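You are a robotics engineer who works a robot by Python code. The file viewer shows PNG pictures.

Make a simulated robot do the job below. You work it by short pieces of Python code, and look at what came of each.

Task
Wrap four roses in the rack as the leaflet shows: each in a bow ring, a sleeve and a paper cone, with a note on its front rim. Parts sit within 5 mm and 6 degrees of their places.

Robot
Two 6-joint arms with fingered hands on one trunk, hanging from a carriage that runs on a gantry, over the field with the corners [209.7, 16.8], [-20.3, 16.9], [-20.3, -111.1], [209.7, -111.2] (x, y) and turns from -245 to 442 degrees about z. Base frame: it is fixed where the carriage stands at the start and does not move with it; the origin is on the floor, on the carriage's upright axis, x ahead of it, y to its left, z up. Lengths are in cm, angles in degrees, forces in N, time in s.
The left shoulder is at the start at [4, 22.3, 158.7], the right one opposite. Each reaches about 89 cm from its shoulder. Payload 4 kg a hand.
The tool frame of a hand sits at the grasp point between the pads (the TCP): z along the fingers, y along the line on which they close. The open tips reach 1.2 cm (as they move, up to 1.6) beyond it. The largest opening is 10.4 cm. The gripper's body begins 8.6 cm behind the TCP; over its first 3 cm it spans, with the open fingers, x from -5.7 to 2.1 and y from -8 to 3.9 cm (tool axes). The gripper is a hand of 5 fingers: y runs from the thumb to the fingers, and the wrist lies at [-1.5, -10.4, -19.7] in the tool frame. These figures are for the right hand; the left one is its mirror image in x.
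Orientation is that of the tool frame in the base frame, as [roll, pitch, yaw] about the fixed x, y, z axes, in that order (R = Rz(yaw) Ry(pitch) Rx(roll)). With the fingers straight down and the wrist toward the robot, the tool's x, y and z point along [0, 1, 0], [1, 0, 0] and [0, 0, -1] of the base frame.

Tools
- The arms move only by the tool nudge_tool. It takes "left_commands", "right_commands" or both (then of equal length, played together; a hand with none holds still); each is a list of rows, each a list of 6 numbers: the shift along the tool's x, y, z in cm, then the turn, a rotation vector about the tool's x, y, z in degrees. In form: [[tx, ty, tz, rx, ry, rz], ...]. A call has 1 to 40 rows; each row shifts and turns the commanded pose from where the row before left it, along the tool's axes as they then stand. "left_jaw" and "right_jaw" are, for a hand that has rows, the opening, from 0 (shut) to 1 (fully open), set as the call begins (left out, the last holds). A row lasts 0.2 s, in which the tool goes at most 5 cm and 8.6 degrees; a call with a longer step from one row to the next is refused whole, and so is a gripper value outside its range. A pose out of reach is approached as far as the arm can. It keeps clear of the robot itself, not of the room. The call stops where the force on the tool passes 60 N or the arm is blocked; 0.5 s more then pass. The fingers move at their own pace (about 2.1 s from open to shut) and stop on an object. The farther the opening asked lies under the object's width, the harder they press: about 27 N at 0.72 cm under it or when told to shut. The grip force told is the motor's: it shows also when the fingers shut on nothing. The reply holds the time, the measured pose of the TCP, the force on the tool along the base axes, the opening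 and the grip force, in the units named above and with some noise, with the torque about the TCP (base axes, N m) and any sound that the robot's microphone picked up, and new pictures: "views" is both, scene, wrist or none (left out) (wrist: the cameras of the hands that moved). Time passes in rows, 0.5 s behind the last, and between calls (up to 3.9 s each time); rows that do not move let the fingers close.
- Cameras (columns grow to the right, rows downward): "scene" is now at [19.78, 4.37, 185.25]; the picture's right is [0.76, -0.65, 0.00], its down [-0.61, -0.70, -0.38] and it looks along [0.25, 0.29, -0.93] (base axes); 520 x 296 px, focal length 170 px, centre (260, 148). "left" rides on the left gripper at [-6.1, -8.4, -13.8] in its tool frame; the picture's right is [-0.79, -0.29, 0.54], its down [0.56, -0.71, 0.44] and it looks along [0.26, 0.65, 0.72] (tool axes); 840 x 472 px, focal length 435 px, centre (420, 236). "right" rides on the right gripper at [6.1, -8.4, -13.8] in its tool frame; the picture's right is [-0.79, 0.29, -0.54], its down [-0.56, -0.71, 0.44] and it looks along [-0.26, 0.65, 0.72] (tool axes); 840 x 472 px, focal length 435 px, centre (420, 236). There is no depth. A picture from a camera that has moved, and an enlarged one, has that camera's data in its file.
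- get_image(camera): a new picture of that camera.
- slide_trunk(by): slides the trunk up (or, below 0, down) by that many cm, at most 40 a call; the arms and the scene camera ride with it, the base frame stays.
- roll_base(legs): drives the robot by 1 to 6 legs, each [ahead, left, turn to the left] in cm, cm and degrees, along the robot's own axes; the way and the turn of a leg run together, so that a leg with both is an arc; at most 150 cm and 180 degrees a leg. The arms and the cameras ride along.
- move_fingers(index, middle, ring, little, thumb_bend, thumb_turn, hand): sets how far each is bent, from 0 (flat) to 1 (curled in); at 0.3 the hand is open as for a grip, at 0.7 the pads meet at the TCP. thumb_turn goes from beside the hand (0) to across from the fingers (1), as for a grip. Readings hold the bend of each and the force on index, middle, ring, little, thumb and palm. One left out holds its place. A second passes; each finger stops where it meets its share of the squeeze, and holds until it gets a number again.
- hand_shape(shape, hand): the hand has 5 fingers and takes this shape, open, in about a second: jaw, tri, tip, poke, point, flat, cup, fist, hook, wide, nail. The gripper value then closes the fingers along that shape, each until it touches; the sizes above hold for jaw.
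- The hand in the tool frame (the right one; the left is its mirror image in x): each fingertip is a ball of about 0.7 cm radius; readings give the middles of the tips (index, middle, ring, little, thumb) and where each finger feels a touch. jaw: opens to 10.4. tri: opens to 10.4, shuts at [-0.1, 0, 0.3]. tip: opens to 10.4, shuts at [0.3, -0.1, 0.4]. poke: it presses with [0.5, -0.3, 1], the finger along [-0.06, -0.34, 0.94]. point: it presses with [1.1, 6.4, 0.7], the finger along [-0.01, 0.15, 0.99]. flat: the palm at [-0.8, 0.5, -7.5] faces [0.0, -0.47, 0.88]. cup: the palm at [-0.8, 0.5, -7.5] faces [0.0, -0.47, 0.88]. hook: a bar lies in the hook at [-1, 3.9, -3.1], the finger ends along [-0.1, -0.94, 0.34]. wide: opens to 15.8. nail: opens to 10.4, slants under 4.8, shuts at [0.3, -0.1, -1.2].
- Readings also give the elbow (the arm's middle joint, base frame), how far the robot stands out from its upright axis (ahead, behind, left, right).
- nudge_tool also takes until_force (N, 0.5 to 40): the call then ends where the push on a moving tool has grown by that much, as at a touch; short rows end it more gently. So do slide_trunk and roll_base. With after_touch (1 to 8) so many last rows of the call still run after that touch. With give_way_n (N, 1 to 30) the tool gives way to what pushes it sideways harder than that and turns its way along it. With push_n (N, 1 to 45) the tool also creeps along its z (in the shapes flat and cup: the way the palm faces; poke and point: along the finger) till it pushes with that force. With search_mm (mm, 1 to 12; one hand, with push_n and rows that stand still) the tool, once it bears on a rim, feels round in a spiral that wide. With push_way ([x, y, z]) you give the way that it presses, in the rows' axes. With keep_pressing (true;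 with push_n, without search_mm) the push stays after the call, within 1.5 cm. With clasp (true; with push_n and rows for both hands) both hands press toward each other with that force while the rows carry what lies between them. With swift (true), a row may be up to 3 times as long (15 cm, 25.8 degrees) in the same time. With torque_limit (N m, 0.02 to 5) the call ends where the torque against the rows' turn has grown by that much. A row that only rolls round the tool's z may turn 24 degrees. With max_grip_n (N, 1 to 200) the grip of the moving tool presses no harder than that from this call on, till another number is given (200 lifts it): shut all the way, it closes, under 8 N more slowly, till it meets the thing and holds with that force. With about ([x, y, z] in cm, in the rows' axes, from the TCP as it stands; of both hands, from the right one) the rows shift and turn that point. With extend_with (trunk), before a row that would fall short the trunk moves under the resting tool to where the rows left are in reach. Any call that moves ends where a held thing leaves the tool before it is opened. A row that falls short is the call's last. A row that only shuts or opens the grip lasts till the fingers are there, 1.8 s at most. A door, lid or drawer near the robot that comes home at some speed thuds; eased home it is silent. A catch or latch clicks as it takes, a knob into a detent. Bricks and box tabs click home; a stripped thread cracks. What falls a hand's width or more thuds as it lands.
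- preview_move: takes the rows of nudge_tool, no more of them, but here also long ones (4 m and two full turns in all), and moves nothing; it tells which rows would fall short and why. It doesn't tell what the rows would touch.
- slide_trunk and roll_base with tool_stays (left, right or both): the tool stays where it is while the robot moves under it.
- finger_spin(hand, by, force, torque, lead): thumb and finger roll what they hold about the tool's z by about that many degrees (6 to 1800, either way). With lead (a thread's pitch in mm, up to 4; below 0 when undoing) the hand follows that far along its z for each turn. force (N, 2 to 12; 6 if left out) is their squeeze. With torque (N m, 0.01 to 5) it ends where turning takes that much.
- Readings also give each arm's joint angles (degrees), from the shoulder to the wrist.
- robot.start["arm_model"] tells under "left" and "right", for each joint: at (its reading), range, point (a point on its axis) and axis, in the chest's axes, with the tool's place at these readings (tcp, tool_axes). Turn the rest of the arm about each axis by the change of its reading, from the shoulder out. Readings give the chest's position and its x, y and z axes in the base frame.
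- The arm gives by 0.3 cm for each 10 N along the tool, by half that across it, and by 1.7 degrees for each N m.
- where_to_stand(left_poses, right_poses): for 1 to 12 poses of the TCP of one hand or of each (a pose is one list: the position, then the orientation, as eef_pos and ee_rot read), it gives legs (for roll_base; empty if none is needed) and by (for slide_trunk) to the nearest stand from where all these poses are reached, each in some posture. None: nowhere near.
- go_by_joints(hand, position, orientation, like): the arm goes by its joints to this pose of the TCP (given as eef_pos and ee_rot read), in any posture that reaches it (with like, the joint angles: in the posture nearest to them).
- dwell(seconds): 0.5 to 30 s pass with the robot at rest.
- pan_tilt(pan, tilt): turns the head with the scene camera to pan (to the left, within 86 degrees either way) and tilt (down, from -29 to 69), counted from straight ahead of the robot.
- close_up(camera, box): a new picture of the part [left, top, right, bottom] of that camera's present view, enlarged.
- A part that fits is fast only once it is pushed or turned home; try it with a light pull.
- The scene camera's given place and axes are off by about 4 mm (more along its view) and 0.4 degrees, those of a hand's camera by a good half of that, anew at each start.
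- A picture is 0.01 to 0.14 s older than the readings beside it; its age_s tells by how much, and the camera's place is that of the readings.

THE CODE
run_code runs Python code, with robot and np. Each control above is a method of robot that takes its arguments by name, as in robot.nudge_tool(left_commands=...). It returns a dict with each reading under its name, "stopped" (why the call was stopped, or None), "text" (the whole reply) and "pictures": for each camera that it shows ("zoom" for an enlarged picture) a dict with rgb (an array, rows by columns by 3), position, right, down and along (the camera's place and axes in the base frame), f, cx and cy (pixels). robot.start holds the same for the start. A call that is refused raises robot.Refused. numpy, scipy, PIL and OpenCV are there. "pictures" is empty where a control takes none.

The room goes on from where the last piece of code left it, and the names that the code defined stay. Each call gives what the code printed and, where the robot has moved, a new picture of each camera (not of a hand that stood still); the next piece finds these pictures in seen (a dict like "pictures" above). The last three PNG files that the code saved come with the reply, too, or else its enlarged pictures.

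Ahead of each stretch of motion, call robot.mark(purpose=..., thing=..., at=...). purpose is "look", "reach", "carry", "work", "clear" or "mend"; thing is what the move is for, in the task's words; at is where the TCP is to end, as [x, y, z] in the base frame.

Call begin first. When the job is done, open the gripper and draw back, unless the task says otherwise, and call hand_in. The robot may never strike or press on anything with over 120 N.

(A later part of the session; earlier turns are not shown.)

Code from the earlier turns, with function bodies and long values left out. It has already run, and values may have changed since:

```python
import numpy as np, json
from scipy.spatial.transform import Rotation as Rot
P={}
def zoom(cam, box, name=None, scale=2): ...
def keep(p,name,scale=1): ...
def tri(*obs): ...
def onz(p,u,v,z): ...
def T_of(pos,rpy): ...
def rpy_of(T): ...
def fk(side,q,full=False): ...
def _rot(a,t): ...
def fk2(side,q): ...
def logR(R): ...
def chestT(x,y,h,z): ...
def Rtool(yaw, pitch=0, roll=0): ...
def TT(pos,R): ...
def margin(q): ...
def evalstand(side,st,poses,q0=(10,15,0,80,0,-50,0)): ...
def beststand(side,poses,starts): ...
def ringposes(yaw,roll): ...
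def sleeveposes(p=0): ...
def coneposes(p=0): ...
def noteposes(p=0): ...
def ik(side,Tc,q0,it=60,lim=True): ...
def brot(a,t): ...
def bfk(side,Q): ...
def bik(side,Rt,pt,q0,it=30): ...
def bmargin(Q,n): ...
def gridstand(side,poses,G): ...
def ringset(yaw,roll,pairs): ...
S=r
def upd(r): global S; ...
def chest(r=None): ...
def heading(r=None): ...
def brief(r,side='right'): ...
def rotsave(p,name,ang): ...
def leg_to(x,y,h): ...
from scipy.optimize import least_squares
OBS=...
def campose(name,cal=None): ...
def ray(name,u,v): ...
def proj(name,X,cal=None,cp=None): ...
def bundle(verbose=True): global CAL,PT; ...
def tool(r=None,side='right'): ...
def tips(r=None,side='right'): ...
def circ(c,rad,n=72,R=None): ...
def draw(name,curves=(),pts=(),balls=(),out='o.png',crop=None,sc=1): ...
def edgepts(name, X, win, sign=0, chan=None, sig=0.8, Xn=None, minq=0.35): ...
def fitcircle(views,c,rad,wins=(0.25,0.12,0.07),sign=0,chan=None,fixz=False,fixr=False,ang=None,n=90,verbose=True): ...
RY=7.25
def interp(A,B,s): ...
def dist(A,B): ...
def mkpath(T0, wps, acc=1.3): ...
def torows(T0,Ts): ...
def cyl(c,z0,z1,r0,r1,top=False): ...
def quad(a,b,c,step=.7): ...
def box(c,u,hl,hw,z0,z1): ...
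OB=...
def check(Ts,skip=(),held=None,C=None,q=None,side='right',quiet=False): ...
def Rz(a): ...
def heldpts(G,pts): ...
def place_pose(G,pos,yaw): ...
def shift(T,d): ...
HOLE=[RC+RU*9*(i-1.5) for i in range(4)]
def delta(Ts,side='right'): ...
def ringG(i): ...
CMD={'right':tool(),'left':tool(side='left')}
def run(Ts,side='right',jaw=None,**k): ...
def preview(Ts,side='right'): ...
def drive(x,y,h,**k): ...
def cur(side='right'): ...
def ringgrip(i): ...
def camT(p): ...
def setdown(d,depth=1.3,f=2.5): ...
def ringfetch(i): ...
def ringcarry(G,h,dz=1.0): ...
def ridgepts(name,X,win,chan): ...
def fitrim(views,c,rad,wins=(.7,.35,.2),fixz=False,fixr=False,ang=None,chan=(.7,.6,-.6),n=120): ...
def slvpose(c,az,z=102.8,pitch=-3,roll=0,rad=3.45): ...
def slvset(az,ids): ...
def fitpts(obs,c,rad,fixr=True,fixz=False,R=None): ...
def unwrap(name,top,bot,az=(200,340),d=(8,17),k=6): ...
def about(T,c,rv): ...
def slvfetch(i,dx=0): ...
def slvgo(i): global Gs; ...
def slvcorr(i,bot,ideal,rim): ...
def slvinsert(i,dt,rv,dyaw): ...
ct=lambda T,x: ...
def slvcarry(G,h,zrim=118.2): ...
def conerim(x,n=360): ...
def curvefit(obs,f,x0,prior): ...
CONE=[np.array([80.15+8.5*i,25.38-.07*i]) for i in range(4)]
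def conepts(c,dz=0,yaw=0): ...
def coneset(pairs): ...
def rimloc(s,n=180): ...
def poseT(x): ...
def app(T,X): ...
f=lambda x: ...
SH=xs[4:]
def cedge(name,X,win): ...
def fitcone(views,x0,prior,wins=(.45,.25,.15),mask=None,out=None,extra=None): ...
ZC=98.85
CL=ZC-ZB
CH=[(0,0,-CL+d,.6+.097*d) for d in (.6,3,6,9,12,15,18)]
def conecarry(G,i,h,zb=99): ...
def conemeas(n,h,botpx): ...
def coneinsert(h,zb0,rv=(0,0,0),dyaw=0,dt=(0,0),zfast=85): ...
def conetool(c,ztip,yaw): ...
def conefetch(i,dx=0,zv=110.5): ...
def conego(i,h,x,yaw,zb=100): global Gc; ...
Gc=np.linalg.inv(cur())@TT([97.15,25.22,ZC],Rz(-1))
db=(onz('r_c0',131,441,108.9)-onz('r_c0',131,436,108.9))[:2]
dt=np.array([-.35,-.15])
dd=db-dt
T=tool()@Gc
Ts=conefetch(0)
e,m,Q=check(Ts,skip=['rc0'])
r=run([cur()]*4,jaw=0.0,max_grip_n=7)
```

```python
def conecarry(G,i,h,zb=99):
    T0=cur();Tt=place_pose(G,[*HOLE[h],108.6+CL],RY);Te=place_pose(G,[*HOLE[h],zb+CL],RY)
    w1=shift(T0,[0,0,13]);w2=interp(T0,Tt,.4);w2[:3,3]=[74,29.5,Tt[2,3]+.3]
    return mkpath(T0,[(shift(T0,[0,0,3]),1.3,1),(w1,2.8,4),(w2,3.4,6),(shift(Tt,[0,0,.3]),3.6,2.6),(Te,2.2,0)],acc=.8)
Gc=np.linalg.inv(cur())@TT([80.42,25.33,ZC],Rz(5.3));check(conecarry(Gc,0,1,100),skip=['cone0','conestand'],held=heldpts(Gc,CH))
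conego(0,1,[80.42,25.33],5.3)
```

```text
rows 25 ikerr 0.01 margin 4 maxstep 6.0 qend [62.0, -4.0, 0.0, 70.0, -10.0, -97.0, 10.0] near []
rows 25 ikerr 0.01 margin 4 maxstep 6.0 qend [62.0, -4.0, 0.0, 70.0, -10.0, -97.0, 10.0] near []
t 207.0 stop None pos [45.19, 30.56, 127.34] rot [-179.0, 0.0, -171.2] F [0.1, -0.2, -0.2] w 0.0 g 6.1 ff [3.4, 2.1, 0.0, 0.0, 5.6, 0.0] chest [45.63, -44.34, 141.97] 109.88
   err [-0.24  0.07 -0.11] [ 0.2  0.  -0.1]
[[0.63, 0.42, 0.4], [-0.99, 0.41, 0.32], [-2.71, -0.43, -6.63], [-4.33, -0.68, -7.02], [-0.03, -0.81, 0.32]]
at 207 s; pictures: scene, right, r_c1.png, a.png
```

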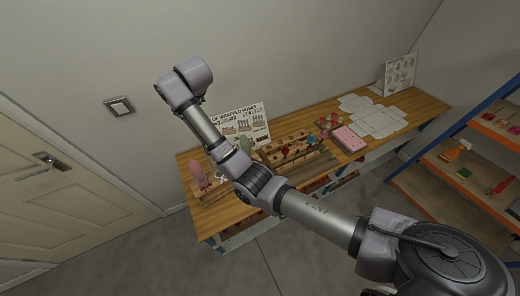

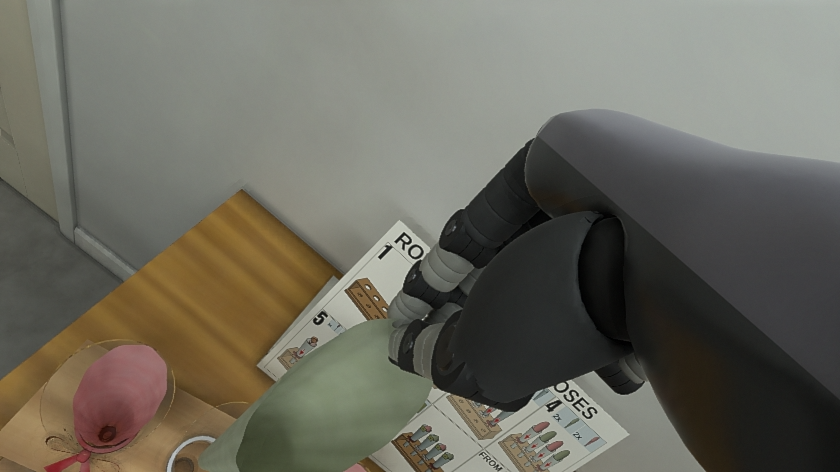

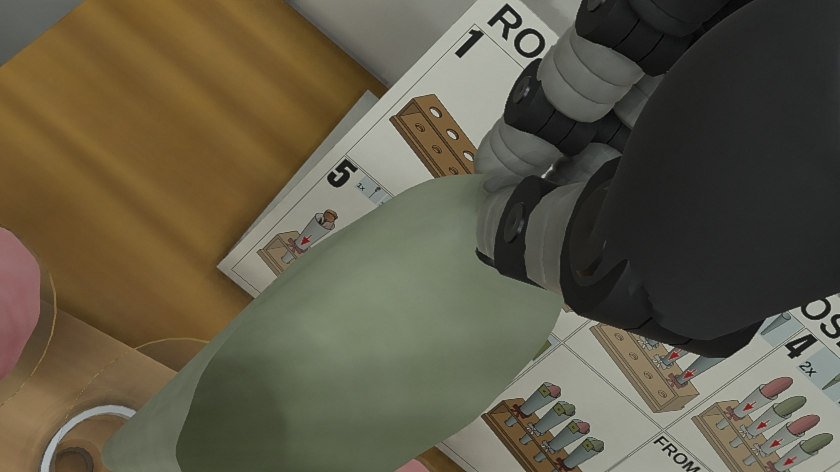

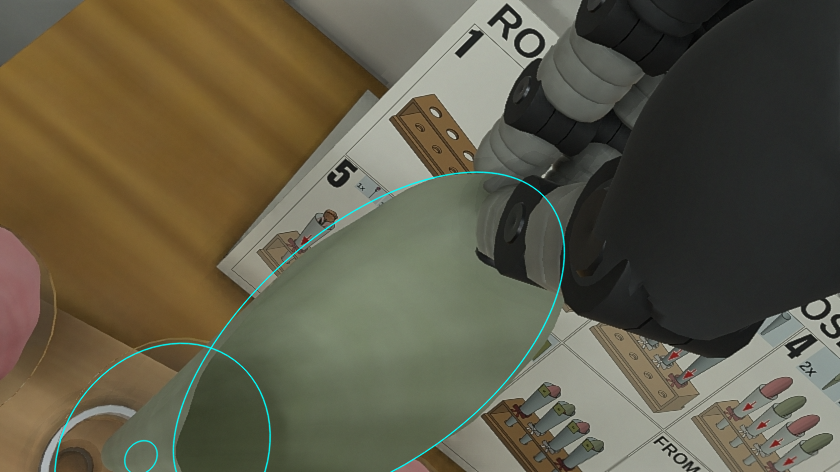

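```python
pts=np.array([(180,468),(177,445),(184,420),(195,385),(215,352),(250,305),(300,258),(350,226),(410,188),(445,177),(555,320),(535,352),(500,397),(465,432),(420,455)],float)
T=tool()@Gc
def fitconepts(n,pts,bot,x0):
    L=rimloc(SH,720)
    def res(x):
        uv=proj(n,app(poseT(x),L));o=[]
        for p in pts:
            j=np.linalg.norm(uv[:-1]-p,axis=1).argmin();t=uv[j+1]-uv[j];t/=np.linalg.norm(t);d=p-uv[j];o.append((d[0]*t[1]-d[1]*t[0])/2.5)
        return np.r_[o,(proj(n,app(poseT(x),[[0,0,-CL]])[0])-bot)/1,(x[2]-x0[2])/.03]
    s=least_squares(res,x0);print(np.round(s.x,2),np.round(s.fun,1));return s.x
x=fitconepts('r_c1',pts,(115,455),np.r_[T[:3,3],0,0,RY]);print(x[:2]-HOLE[1])
pts0=np.array([(186,466),(183,445),(190,415),(205,375),(222,345),(262,297),(310,248),(360,222),(415,185),(450,177),(558,322),(540,356),(505,396),(470,430),(420,456)],float)
x0=fitconepts('r41a',pts0,proj('r41a',[80.2,25.6,77.2]),np.r_[80.4,25.5,ZC,0,0,5])
```

```text
[ 45.84  27.34 121.53  -1.93   2.04   6.56] [ 1.5  0.4  0.8 -0.7 -0.6 -1.1 -0.5  1.4 -0.4  0.2  1.3  0.9 -0.7 -2.3
  0.1  0.4  0.1 -0.1]
[-0.10021452  0.31491519]
[80.42 25.63 98.85 -0.08  0.58  3.11] [-0.2 -0.3  0.5 -0.1 -0.4  0.3 -0.8  2.2 -1.3 -0.3  0.8 -0.3 -0.2 -1.4
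  1.  -0.   0.1  0. ]
at 207 s; pictures: none, as the robot has not moved
```

```python
coneinsert(1,100,rv=(1.85,-2.0,0),dt=(-.05,-.25),dyaw=-1,zfast=83)
zoom('right',[150,230,570,470],'r42a',1)
zoom('scene',[280,125,345,185],'s42a',2)
```

```text
rows 10 ikerr 0.01 margin 17 maxstep 3.0 qend [45.0, -6.0, 0.0, 68.0, -15.0, -77.0, 12.0] near []
t 209.5 stop None pos [45.24, 30.28, 110.36] rot [179.6, 2.5, -172.3] F [-0.7, 0.3, 0.8] w 0.0 g 6.6 ff [3.3, 2.1, 0.0, 0.0, 5.5, 0.0] chest [45.63, -44.33, 141.97] 109.88
   err [-0.17  0.06 -0.17] [ 0.1 -0.2 -0.2]
t 212.3 stop stopped in row 11 (right hand): the force on the tool changed by as much as was asked; the commanded pose now lies on the row's line, as far along as the tool got pos [45.32, 30.35, 105.96] rot [179.6, 2.5, -172.3] F [-0.4, 0.0, 0.7] w 0.0 g 7.2 ff [3.8, 2.3, 0.1, 0.1, 5.8, 0.0] chest [45.63, -44.33, 141.97] 109.88
[[0.63, 0.42, 0.4], [-0.99, 0.41, 0.32], [-2.71, -0.43, -6.63], [-4.33, -0.68, -7.02], [-0.03, -0.81, 0.32]] [[0.64, -0.07, 0.35], [-0.87, -0.08, 0.29], None, None, [-0.1, -0.2, 0.25]] bottom 78.42
at 212 s; pictures: scene, right, r42a.png, s42a.png
```

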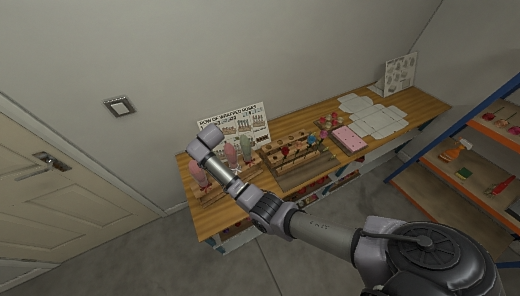

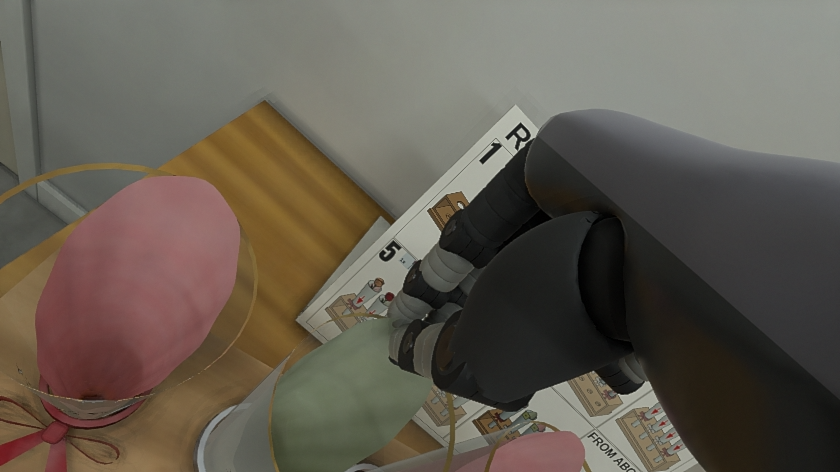

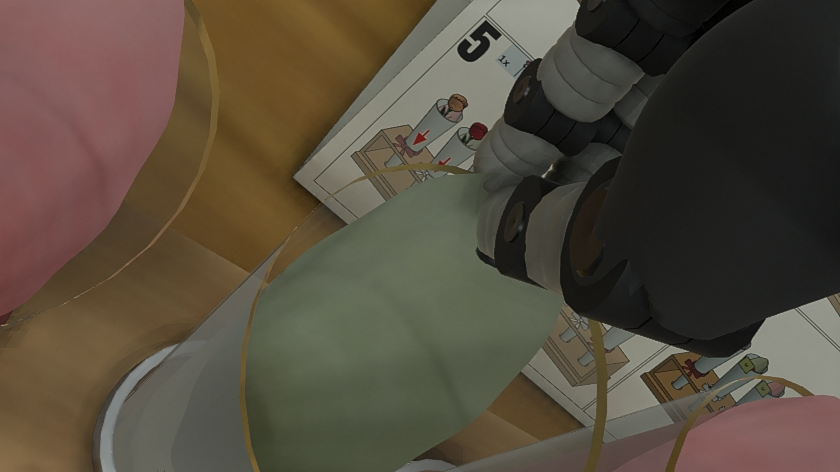

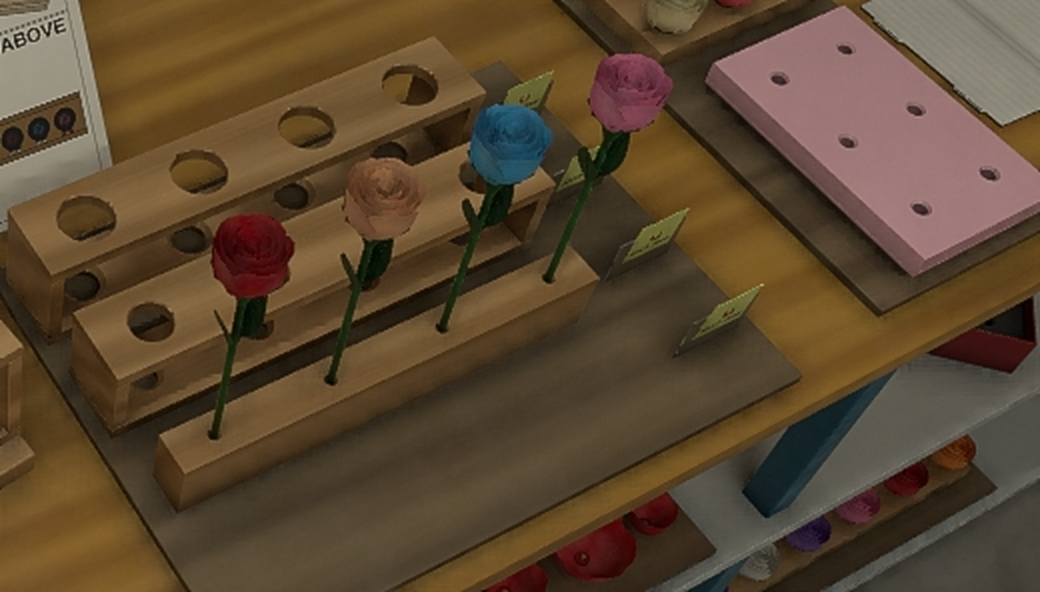

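```python
hc={0:[('s42a',253,243),('r2c',104,203),('s30a',371,407),('s1d',428,76),('s3b',408,55),('l0a',478,45)],
1:[('s42a',385,186),('r2c',408,120),('s30a',512,345),('s1d',643,115),('s11b',173,217)],
2:[('s42a',513,130),('r2c',598,67),('s30a',645,286),('s1d',865,155),('s11b',315,154)],
3:[('s42a',633,80),('r2c',730,32),('s30a',772,230),('s11b',447,95)]}
for i in range(4): print(i,tri(*hc[i]))
def headmodel(c,prof): return [circ([c[0],c[1],z],r) for z,r in prof]
prof=[(101.6,1.7),(100.6,2.3),(99.5,2.25),(98.3,1.7),(97.5,.8)]
ROSE=[np.array([80.13+8.5*i,17.38-.07*i]) for i in range(4)]
draw('r2c',curves=sum([headmodel(ROSE[i]+[.0,.1],prof) for i in range(4)],[]),out='a.png',sc=1.4)
draw('s42a',curves=sum([headmodel(ROSE[i],prof) for i in range(4)],[]),out='b.png',crop=[180,30,720,330],sc=2)
def roseset(yaw,pairs):
    ps=[]
    for i,h in pairs: ps+=[TT([*HOLE[h],131.5],Rtool(yaw+7.75)),TT([*ROSE[i],101],Rtool(yaw)),TT([*ROSE[i],112],Rtool(yaw)),TT([*HOLE[h],106],Rtool(yaw+7.75)),TT([75,22,130],Rtool(yaw+4))]
    return ps
for yaw in (20,160,150):
  for st in ([45.6,-44.3,110,142],[45.6,-44.3,110,150],[60,-44.3,110,142],[60,-44.3,110,150]):
    print(yaw,st,[round(evalstand('right',st,roseset(yaw,[pr]),(30,20,0,70,0,-75,110-yaw))[0]) for pr in [(1,0),(0,1),(2,2),(3,3)]])
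```

```text
0 (array([ 80.3 ,  17.68, 100.76]), [0.09, 0.12, 0.25, 0.24, 0.02, 0.55])
1 (array([ 89.01,  17.91, 100.34]), [0.03, 0.06, 0.08, 0.06, 0.05])
2 (array([ 97.28,  17.66, 100.69]), [0.05, 0.02, 0.05, 0.02, 0.07])
3 (array([105.81,  17.63, 100.55]), [0.03, 0.02, 0.05, 0.06])
20 [45.6, -44.3, 110, 142] [-31, -10, -10, -10]
20 [45.6, -44.3, 110, 150] [-33, -6, -5, -5]
20 [60, -44.3, 110, 142] [-40, -35, -31, -8]
20 [60, -44.3, 110, 150] [-40, -37, -33, -30]
160 [45.6, -44.3, 110, 142] [1, 1, -32, -40]
160 [45.6, -44.3, 110, 150] [11, 8, -36, -41]
160 [60, -44.3, 110, 142] [-33, -2, -2, -2]
160 [60, -44.3, 110, 150] [-35, -32, -31, -30]
150 [45.6, -44.3, 110, 142] [7, 4, 2, -38]
150 [45.6, -44.3, 110, 150] [14, 10, -35, -40]
150 [60, -44.3, 110, 142] [-31, 0, 0, 0]
150 [60, -44.3, 110, 150] [-33, -31, 9, 9]
at 212 s; pictures: a.png, b.png
```

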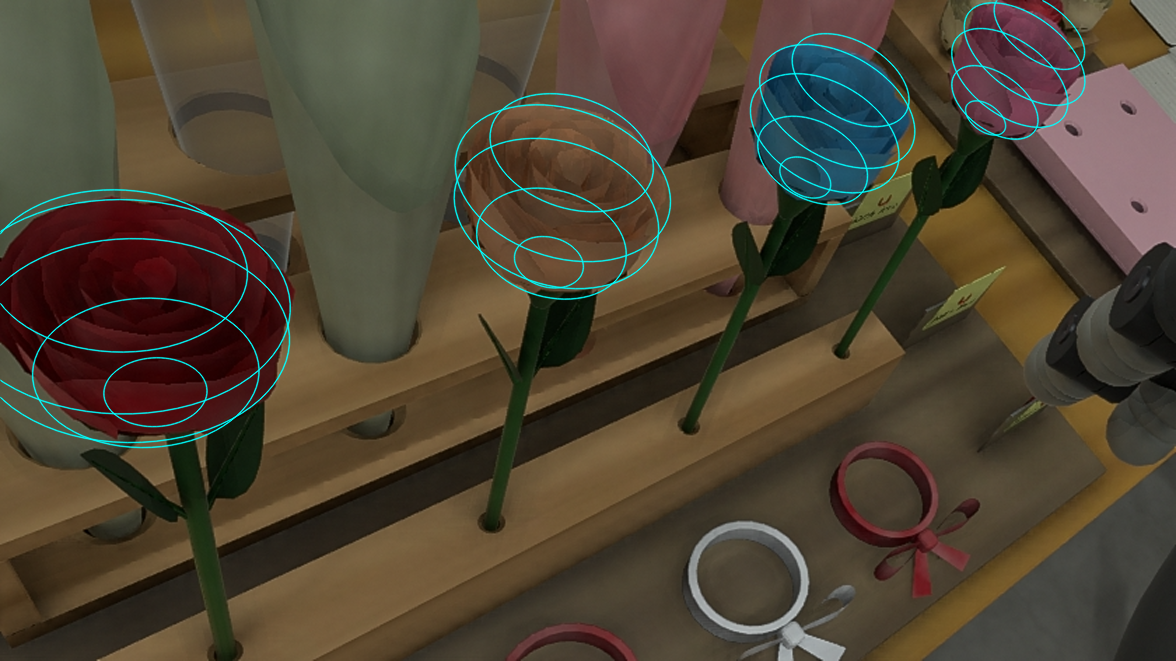

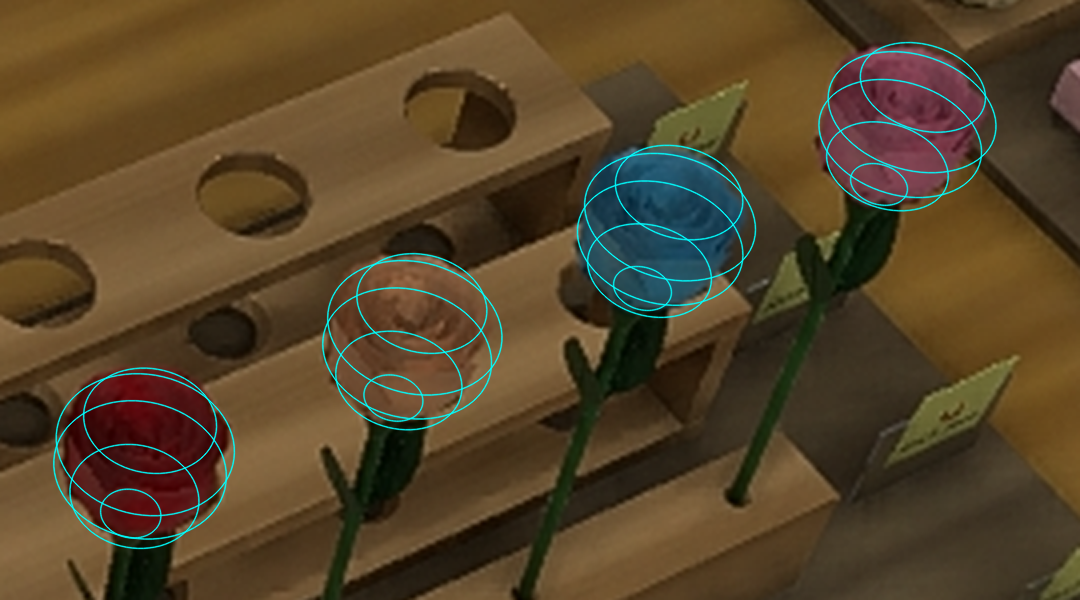

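```python
OB['rc1']=conepts(HOLE[1],1.4,RY)
ROSE=[np.array([80.15+8.5*i,17.45-.07*i]) for i in range(4)]
for i in range(4): OB['rose%d'%i]=np.vstack([cyl(ROSE[i],82,92,.3,.3),cyl(ROSE[i],91,97,1,2.2),cyl(ROSE[i],97.5,101.6,2.1,2.1,True)])
def trunk(by):
    C0=chest();r=upd(robot.slide_trunk(by=by))
    for s in CMD: CMD[s]=chest()@np.linalg.inv(C0)@CMD[s]
    brief(r);return r
YR=154;RRo=Rtool(YR,1.0,0)
T0=cur();Tp=TT([*ROSE[1],103.2],RRo)
Ta=shift(T0,[0,0,9]);Tsb=mkpath(Ta,[(shift(Tp,[-3,0,7]),4.3,5),(Tp,2,0)])
C2=shift(chest(),[0,0,8]);e,m,Q=check([Ta]+Tsb,C=C2);assert e<.05 and m>3
robot.mark(purpose='clear',thing='green paper cone',at=Ta[:3,3].tolist())
r=run([shift(T0,[0,0,.05]),shift(T0,[0,0,.15]),shift(T0,[0,0,.5]),shift(T0,[0,0,1])],jaw=0.22)
r=trunk(8)
robot.mark(purpose='reach',thing='peach rose',at=[*ROSE[1],100.8])
Ts=mkpath(cur(),[(shift(Tp,[-3,0,7]),4.3,5),(Tp,2,0)]);r=run(Ts,jaw=0.58)
zoom('right',[230,210,570,470],'r43a',1);print(np.round(tips()[[0,1,4]],2))
draw('r43a',curves=headmodel(ROSE[1],[(101.5,1.5),(100.5,2.1),(99.4,2.1),(98.2,1.6)]),out='a.png')
zoom('scene',[185,140,265,210],'s43a',2)
for h in range(4):
    x=fitcone(['s43a'],[*HOLE[h],ZC+1.25,0,0,RY],np.array([1,1,.1,.2,.2,20]));print(x[:2]-HOLE[h])
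```

```text
rows 17 ikerr 0.01 margin 17 maxstep 12.0 qend [17.0, 53.0, 0.0, 55.0, 87.0, -75.0, -78.0] near []
t 214.6 stop None pos [45.4, 30.37, 106.88] rot [179.6, 2.5, -172.3] F [0.7, -0.9, 0.2] w 2.39 g 0.0 ff [0.0, 0.0, 0.0, 0.1, 0.0, 0.1] chest [45.63, -44.34, 141.97] 109.88
   err [ 0.08  0.02 -0.08] [0. 0. 0.]
t 216.1 stop None pos [45.41, 30.38, 114.82] rot [179.6, 2.5, -172.3] F [-0.5, -0.1, -0.3] w 2.39 g 0.1 ff [0.1, 0.1, 0.1, 0.0, 0.1, 0.0] chest [45.68, -44.45, 149.89] 109.88
t 219.6 stop None pos [88.62, 17.47, 103.12] rot [179.0, -0.1, -115.9] F [0.2, 0.2, 1.3] w 5.97 g 0.1 ff [0.0, 0.1, 0.0, 0.1, 0.0, 0.0] chest [45.68, -44.44, 149.9] 109.88
   err [-0.03  0.09 -0.08] [-0.1  0.   0.1]
[[ 84.9   18.3  102.77]
 [ 85.75  19.96 102.82]
 [ 92.09  15.85 102.72]]
['s43a'] [ 37.24  25.72 100.09   0.55   0.01   6.16] [150] 0.53
[ 0.23103381 -0.1653666 ]
['s43a'] [ 46.13  26.9  100.08   0.76  -0.     6.77] [156] 0.51
[ 0.19504846 -0.12598084]
['s43a'] [ 54.79  28.02 100.11  -0.01  -0.05   9.35] [127] 0.6
[-0.07541738 -0.13882482]
['s43a'] [ 63.71  29.26 100.08   0.13  -0.01  12.13] [153] 0.53
[-0.08385412 -0.02975767]
at 220 s; pictures: scene, right, left, r43a.png, a.png, s43a.png
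```

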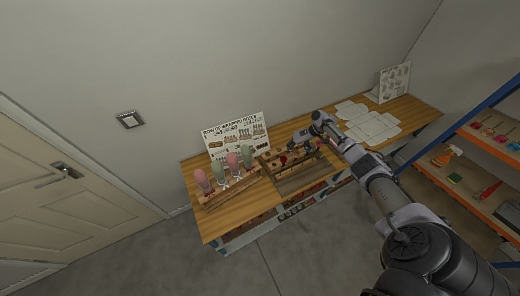

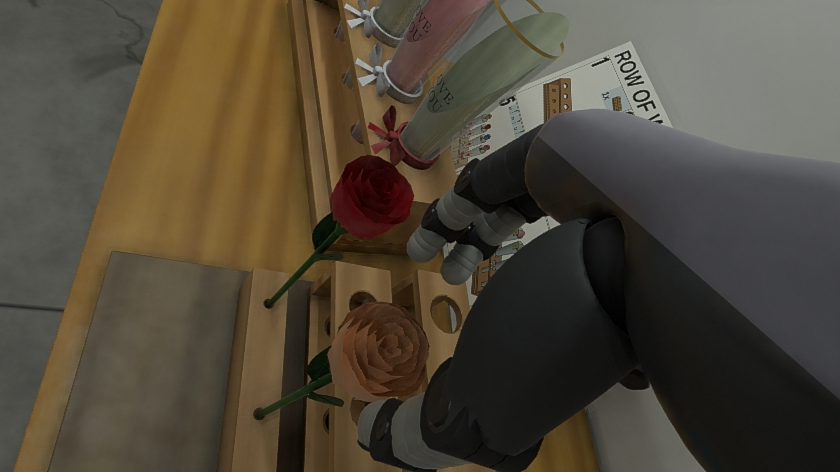

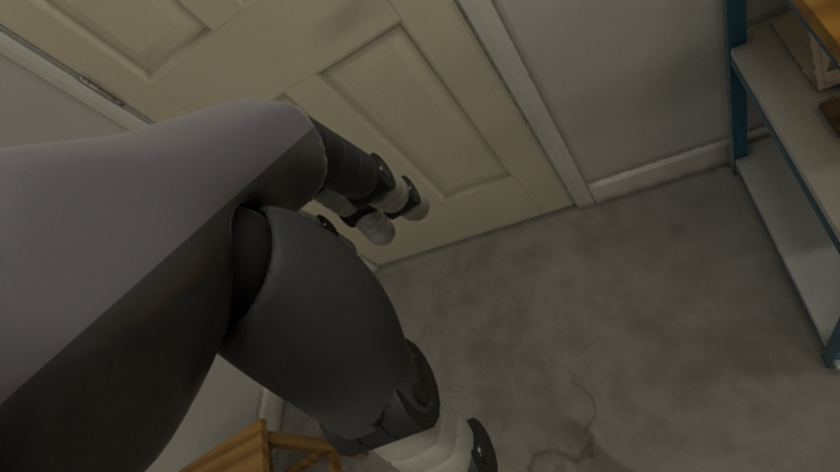

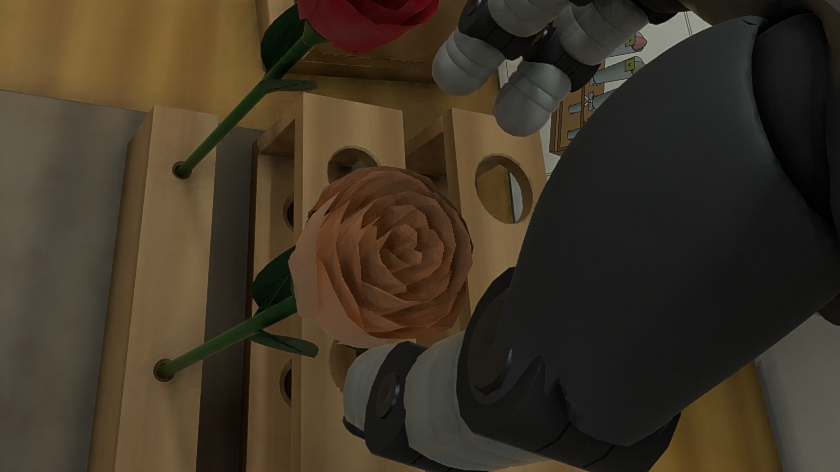

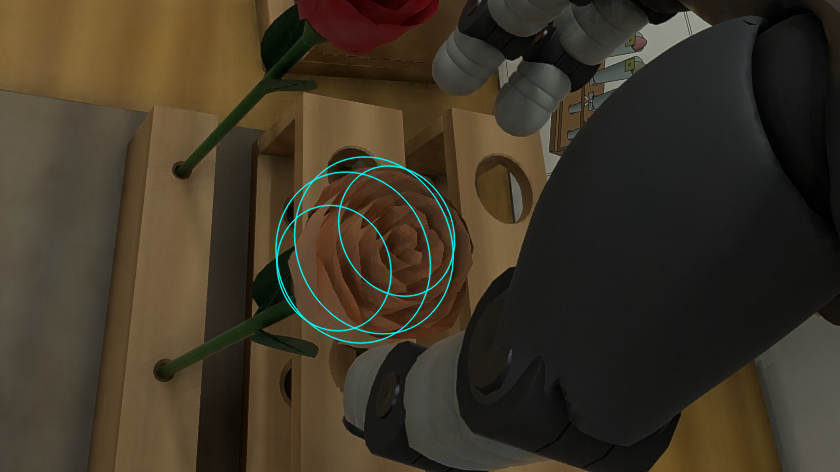

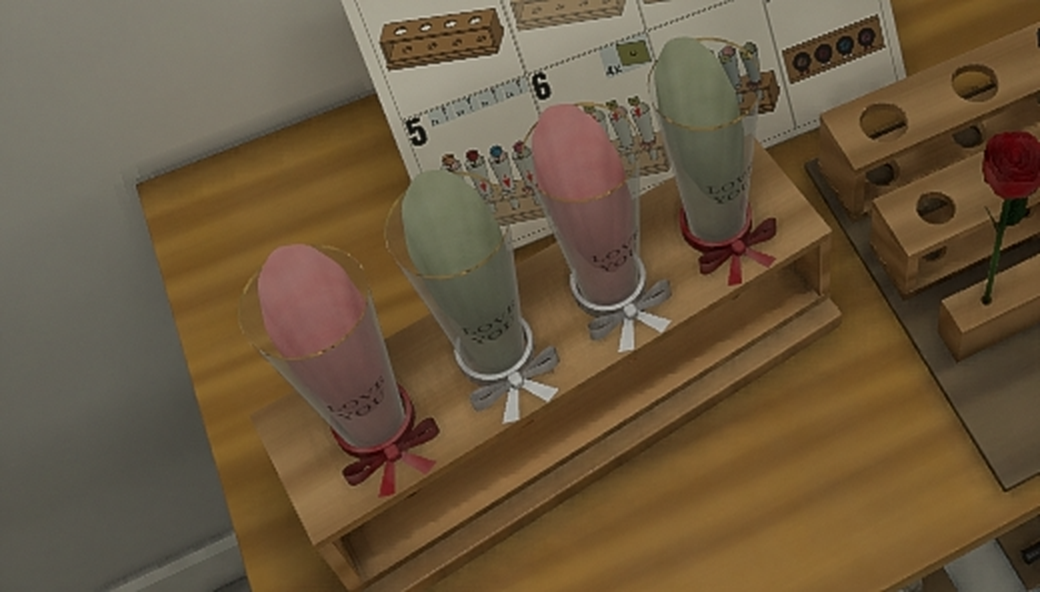

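```python
zoom('right',[390,0,610,150],'r43b',1)
x=fitcone(['r43b'],[*HOLE[3],ZC+1.25,0,0,RY],np.array([1,1,.1,.2,.2,20]),out='a.png');print(x[:2]-HOLE[3])
x=fitcone(['r43b','s43a','s40a','s37a'],[*HOLE[3],ZC+1.25,0,0,RY],np.array([1,1,.5,.5,.5,20]));print(x[:2]-HOLE[3])
print(tri(('r43a',405,245),*hc[1]), tri(('r43a',381,256),('s42a',385,198),('s30a',511,357),('r2c',403,141)))
P['r43']=seen['right'];print(tri(('r43',371,197),('s42a',253,255),('s30a',371,419),('r2c',104,226),('l0a',472,62)))
print(tri(('r43a',163,370),*OBS['H2']), proj('r43a',PT['H2']))
```

```text
['r43b'] [63.27 29.88 99.72 -0.7   0.13 11.76] [177] 0.45
[-0.51844319  0.58248764]
['r43b', 's43a', 's40a', 's37a'] [63.75 29.49 99.87  0.27 -0.16 10.24] [152, 149, 131, 155] 0.56
[-0.0423708   0.19439954]
(array([ 88.82,  17.79, 100.67]), [0.19, 0.05, 0.12, 0.08, 0.08, 0.09]) (array([88.82, 17.65, 99.79]), [0.15, 0.08, 0.01, 0.09])
(array([80.43, 17.77, 99.68]), [0.11, 0.1, 0.05, 0.1, 0.09])
(array([88.67, 17.35, 82.11]), [0.04, 0.03, 0.05, 0.07, 0.03, 0.07, 0.04, 0.04, 0.06]) [162.08221467 368.2798657 ]
at 220 s; pictures: r43b.png, a.png
```

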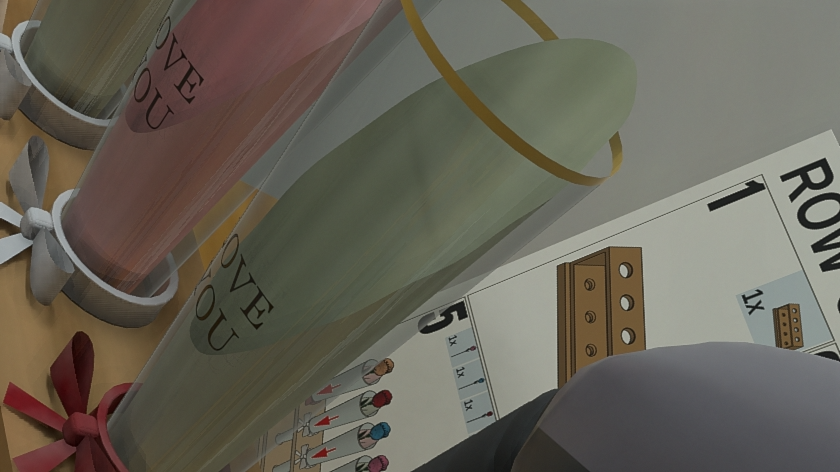

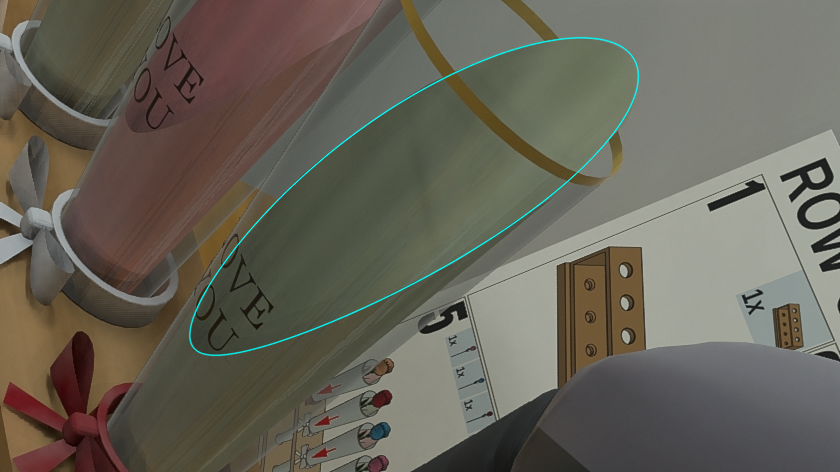

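```python
HD=[np.array([80.36+8.48*i,17.74-.07*i]) for i in range(4)]
def rosegrip(i):
    Tg=TT([*HD[i],100.7],RRo)
    r=run(mkpath(cur(),[(shift(Tg,[0,0,1.2]),1,.8),(Tg,.8,0)]))
    r=run([cur()]*4,jaw=0.2,max_grip_n=4);print(r['right_fingertips'],r['right_touch'])
    print(np.round(app(tool(),[t for t in r['right_touch'] if t is not None]),2))
    return r
r=rosegrip(1)
zoom('right',[230,210,570,470],'r44a',1)
```

```text
t 220.7 stop None pos [88.79, 17.86, 100.64] rot [179.0, -0.1, -115.9] F [-0.9, 0.8, 0.3] w 5.97 g 0.1 ff [0.0, 0.1, 0.1, 0.1, 0.0, 0.0] chest [45.67, -44.44, 149.9] 109.88
   err [-0.05  0.19 -0.06] [-0.1  0.   0.1]
t 222.6 stop None pos [88.8, 17.87, 100.65] rot [179.1, -0.1, -115.9] F [0.2, -0.1, 0.1] w 3.6 g 4.0 ff [2.4, 1.5, 0.0, 0.0, 3.8, 0.0] chest [45.68, -44.44, 149.9] 109.88
   err [-0.04  0.2  -0.05] [-0.1 -0.   0.1]
[[0.77, 2.58, 0.39], [-1.05, 2.4, 0.38], [-2.68, -0.52, -6.19], [-4.18, -0.91, -6.67], [0.04, -2.76, 0.28]] [[0.71, 2.05, 0.38], [-0.77, 1.89, 0.38], None, None, [0.07, -2.28, 0.34]]
[[ 86.64  18.13 100.3 ]
 [ 87.43  19.39 100.3 ]
 [ 90.82  16.81 100.27]]
at 223 s; pictures: scene, right, r44a.png
```

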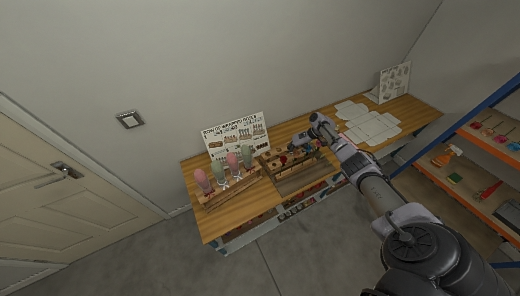

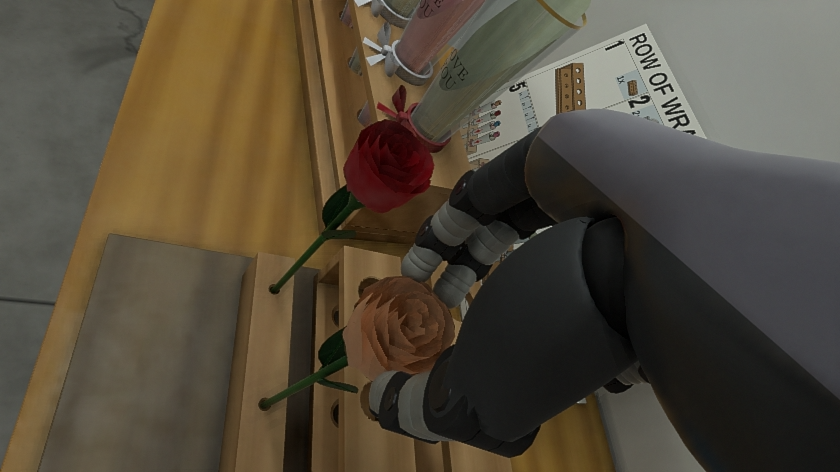

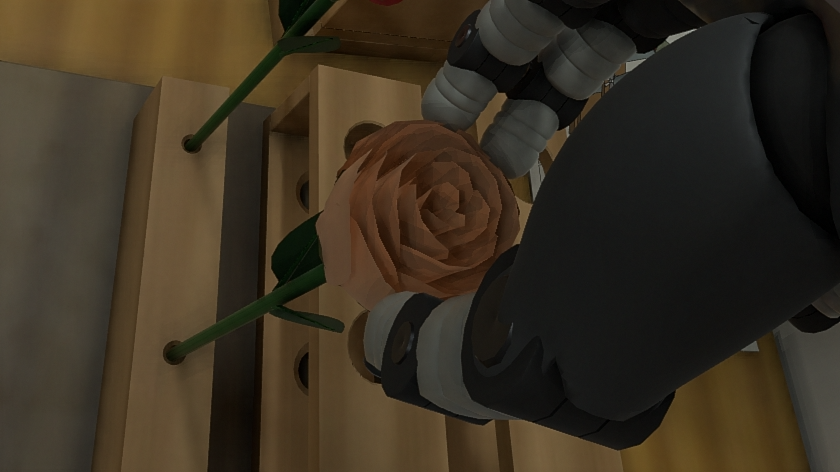

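```python
def roseG(i):
    t=np.array([t for t in S['right_touch'] if t is not None]);f=np.array(S['right_fingertips'])[[0,1,4]]
    s=least_squares(lambda c:np.linalg.norm(f[:,:2]-c,axis=1)-2.72,[0,0]).x
    top=app(tool(),[[*s,f[:,2].mean()]])[0];hole=np.array([80.14+8.5*i,17.39-.07*i,82.15])
    ax=top-hole;ax/=np.linalg.norm(ax);R=Rot.from_rotvec(np.cross([0,0,1],ax)).as_matrix()@Rz(-.5)
    L=top[2]-77.2;print('head',np.round(top,2),'lean',np.round(np.degrees(ax[:2]),2),'L',round(L,2))
    return np.linalg.inv(tool())@TT(top,R),L
def roseheld(L): return [(0,0,-d,.3) for d in np.linspace(9,L-.3,8)]+[(0,0,-4.5,2.2),(0,0,-7,1.3),(0,0,-.8,2.2)]
def rosecarry(G,L,h,zb,ymid=22,dC=np.zeros(3)):
    T0=cur();Tt=shift(place_pose(G,[*HOLE[h],108.3+L],RY),-dC);Te=place_pose(G,[*HOLE[h],zb+L],RY);x0=T0[0,3]
    ax=(T0@G)[:3,2]
    w1=shift(T0,ax*10);w2=interp(T0,Tt,.3);w2[:3,3]=[x0-3.5,T0[1,3]+6.5,T0[2,3]+20];w3=interp(T0,Tt,.75);w3[:3,3]=[72,27.5,Tt[2,3]+.2]
    return mkpath(T0,[(shift(T0,ax*3),1.3,1),(w1,2.8,4),(w2,3.6,5),(w3,4,6),(shift(Tt,[0,0,.3]),4,2.6)]+([(Te,2.2,0)] if not dC.any() else []),acc=.9)
Go,Lr=roseG(1)
Ts=rosecarry(Go,Lr,0,100);e,m,Q=check(Ts,skip=['rose1','rosestand'],held=heldpts(Go,roseheld(Lr)));preview(Ts)
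```

```text
head [ 88.79  17.74 100.3 ] lean [0.47 1.33] L 23.1
rows 27 ikerr 0.01 margin 7 maxstep 7.0 qend [54.0, -3.0, 0.0, 66.0, 25.0, -93.0, -42.0] near []
every row is in reach
right fingertips at the last pose, as now bent (base frame): [[34.3, 26.1, 123.1], [35.0, 27.7, 123.2], [38.4, 28.3, 129.7], [39.2, 29.6, 130.3], [39.7, 25.2, 123.1]]
at 223 s; pictures: scene
```

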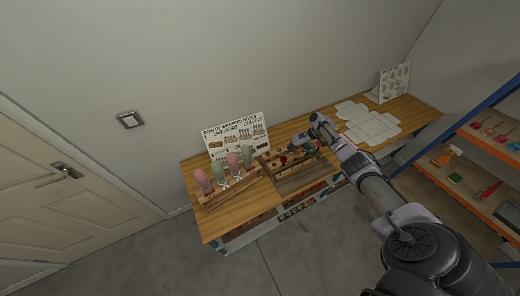

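```python
Ts=rosecarry(Go,Lr,0,104)
robot.mark(purpose='carry',thing='peach rose',at=[*HOLE[0],106.3])
r=run(Ts);print(r['right_fingertips']);del OB['rose1']
def roselook(n,h):
    zoom('right',[170,260,520,470],n,1);T=tool()@Go;b=app(T,[[0,0,-Lr]])[0];print('head',np.round(T[:3,3]-[*HOLE[h],0],2),'bottom',np.round(b-[*HOLE[h],0],2))
    draw(n,curves=[circ(b,.25),circ([*HOLE[h],105.2],3.59),app(T,circ([0,0,0],2.15))],pts=[np.r_[HOLE[h],b[2]]],out='a.png');return b
b=roselook('r45a',0)
zoom('scene',[160,110,250,210],'s45a',2)
```

```text
t 228.1 stop None pos [37.02, 26.04, 127.65] rot [179.1, 1.3, -107.9] F [0.2, -0.2, 0.6] w 3.63 g 3.9 ff [2.5, 1.6, 0.1, 0.1, 3.9, 0.1] chest [45.68, -44.44, 149.9] 109.88
   err [0.02 0.04 0.2 ] [-0.1 -0.1  0.2]
[[0.8, 2.53, 0.39], [-1.05, 2.4, 0.38], [-2.68, -0.52, -6.19], [-4.21, -0.91, -6.82], [0.04, -2.76, 0.28]]
head [  0.02   0.03 127.3 ] bottom [  0.08   0.01 104.2 ]
at 228 s; pictures: scene, right, r45a.png, a.png, s45a.png
```

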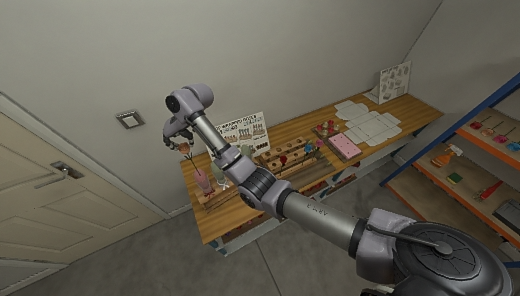

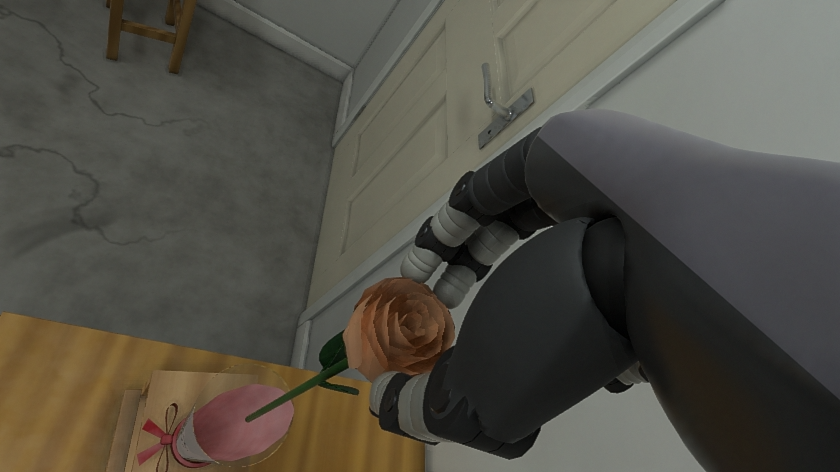

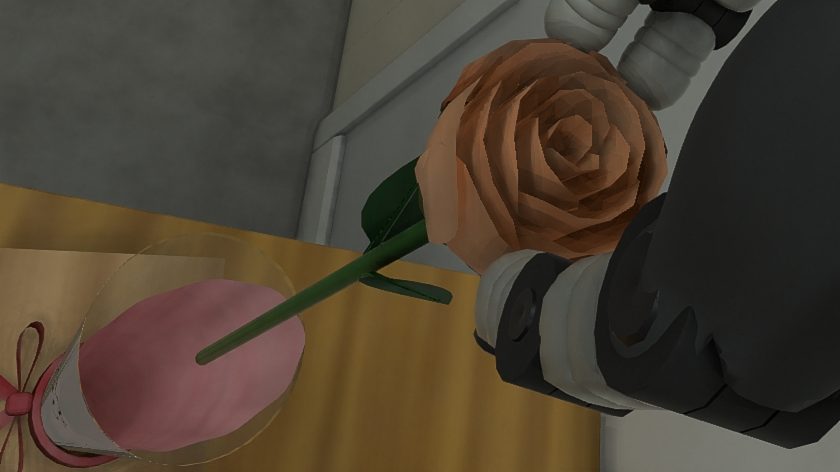

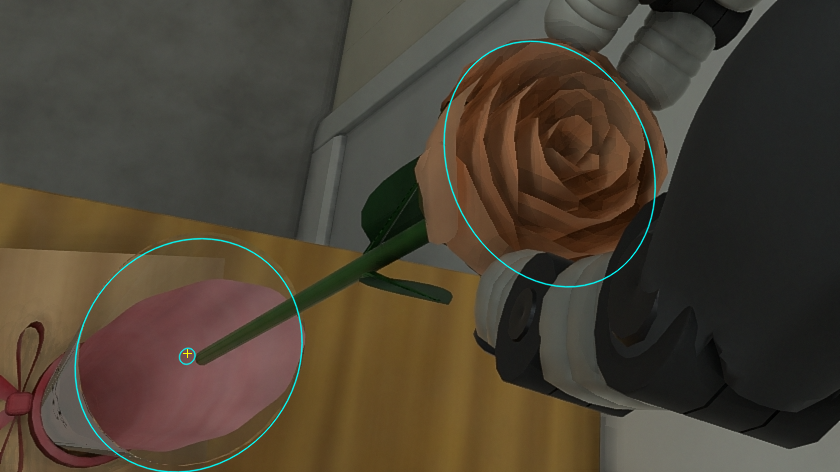

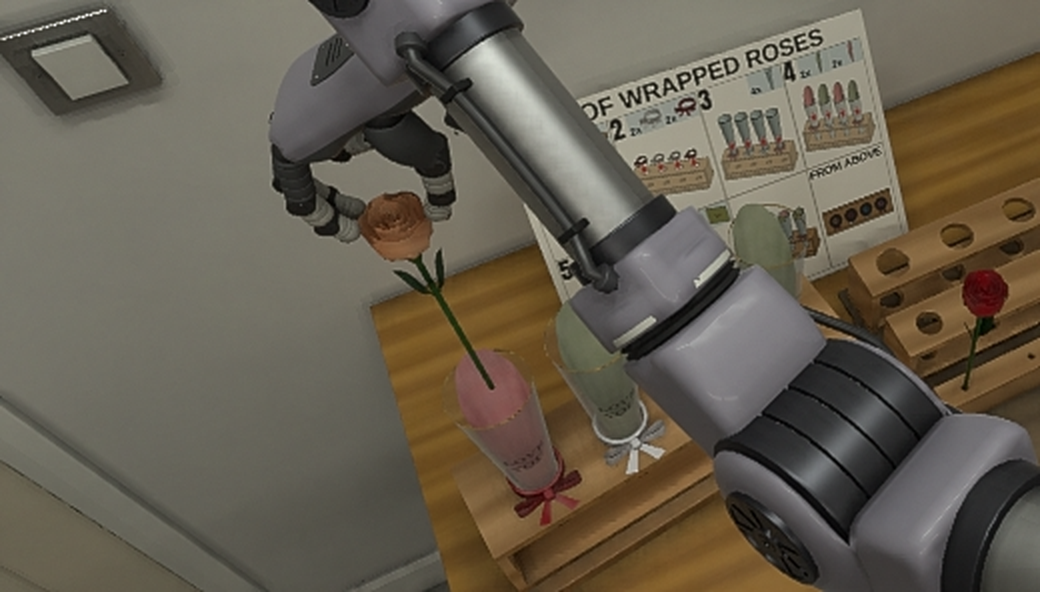

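```python
p,_=tri(('r45a',202,358),('s45a',492,388));print(p,_,p[:2]-HOLE[0])
for z in (104.2,105,105.5): print(z,onz('r45a',202,358,z)[:2]-HOLE[0],onz('s45a',492,388,z)[:2]-HOLE[0])
x=fitrim(['r45a'],[*HOLE[0],105.2],3.59,wins=(.5,.2,.12),fixr=True,fixz=True,chan=(.5,.5,-1));print(x[:2]-HOLE[0])
zoom('scene',[172,135,222,195],'s45b',2)
x=fitrim(['s45b'],[*HOLE[0],105.2],3.59,wins=(.5,.2,.12),fixr=True,fixz=True,chan=(.5,.5,-1));print(x[:2]-HOLE[0])
```

```text
[ 37.22  26.33 104.32] [0.12, 0.12] [0.21206682 0.44368608]
104.2 [0.08206682 0.50368608] [0.32206682 0.49368608]
105 [0.21206682 0.30368608] [ 0.39206682 -0.03631392]
105.5 [0.29206682 0.18368608] [ 0.43206682 -0.36631392]
['r45a'] [ 36.82  25.99 105.2    3.59] [78] 0.89
[-0.19108219  0.10601289]
['s45b'] [ 37.06  25.86 105.2    3.59] [36] 0.18
[ 0.05341055 -0.03059613]
at 228 s; pictures: s45b.png
```

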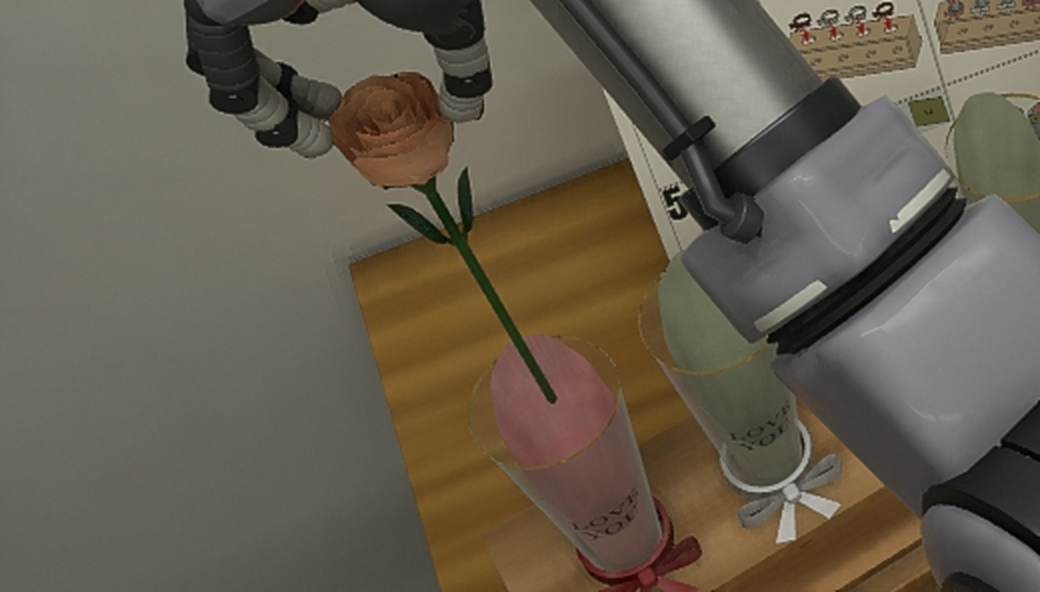

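```python
def roseinsert(h,db,dt=(0,0),dyaw=0,zend=106.2):
    T0=cur();dd=np.array(db)-dt;c=(T0@Go)[:3,3];T1=about(about(shift(T0,[*dt,0]),c,np.degrees([dd[1]/Lr,-dd[0]/Lr,0])),c,[0,0,dyaw])
    Ta=shift(T1,[0,0,-3]);Tb=T1.copy();Tb[2,3]=zend+3.5;Tc=T1.copy();Tc[2,3]=zend
    Ts=mkpath(T0,[(Ta,2,1.5),(Tb,2.6,0)],acc=.7);e,m,Q=check(Ts);assert e<.05
    r=run(Ts)
    r=run(mkpath(cur(),[(Tc,.5,0)]),until_force=1.5);print(r['right_fingertips'])
roseinsert(0,(-.1,-.55),dt=(.05,-.05))
zoom('right',[170,230,520,470],'r46a',1)
zoom('scene',[175,145,230,205],'s46a',2)
```

```text
rows 10 ikerr 0.01 margin 18 maxstep 3.0 qend [49.0, -3.0, 0.0, 51.0, 28.0, -76.0, -51.0] near []
t 230.4 stop None pos [36.95, 25.93, 109.63] rot [178.9, -0.1, -107.9] F [0.7, 0.1, 0.5] w 3.68 g 3.9 ff [2.1, 2.0, 0.0, 0.0, 3.9, 0.0] chest [45.68, -44.44, 149.89] 109.88
   err [-0.1  -0.03 -0.07] [-0.1  0.1  0.3]
t 232.4 stop None pos [37.06, 25.92, 106.15] rot [178.8, -0.1, -107.9] F [0.0, -0.9, 0.4] w 3.66 g 4.2 ff [2.5, 1.5, 0.0, 0.0, 3.8, 0.0] chest [45.68, -44.44, 149.89] 109.88
   err [ 0.01 -0.04 -0.05] [-0.1  0.2  0.3]
[[0.8, 2.53, 0.39], [-1.05, 2.4, 0.38], [-2.68, -0.52, -6.19], [-4.21, -0.91, -6.82], [-0.07, -2.74, 0.29]]
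at 232 s; pictures: scene, right, r46a.png, s46a.png
```

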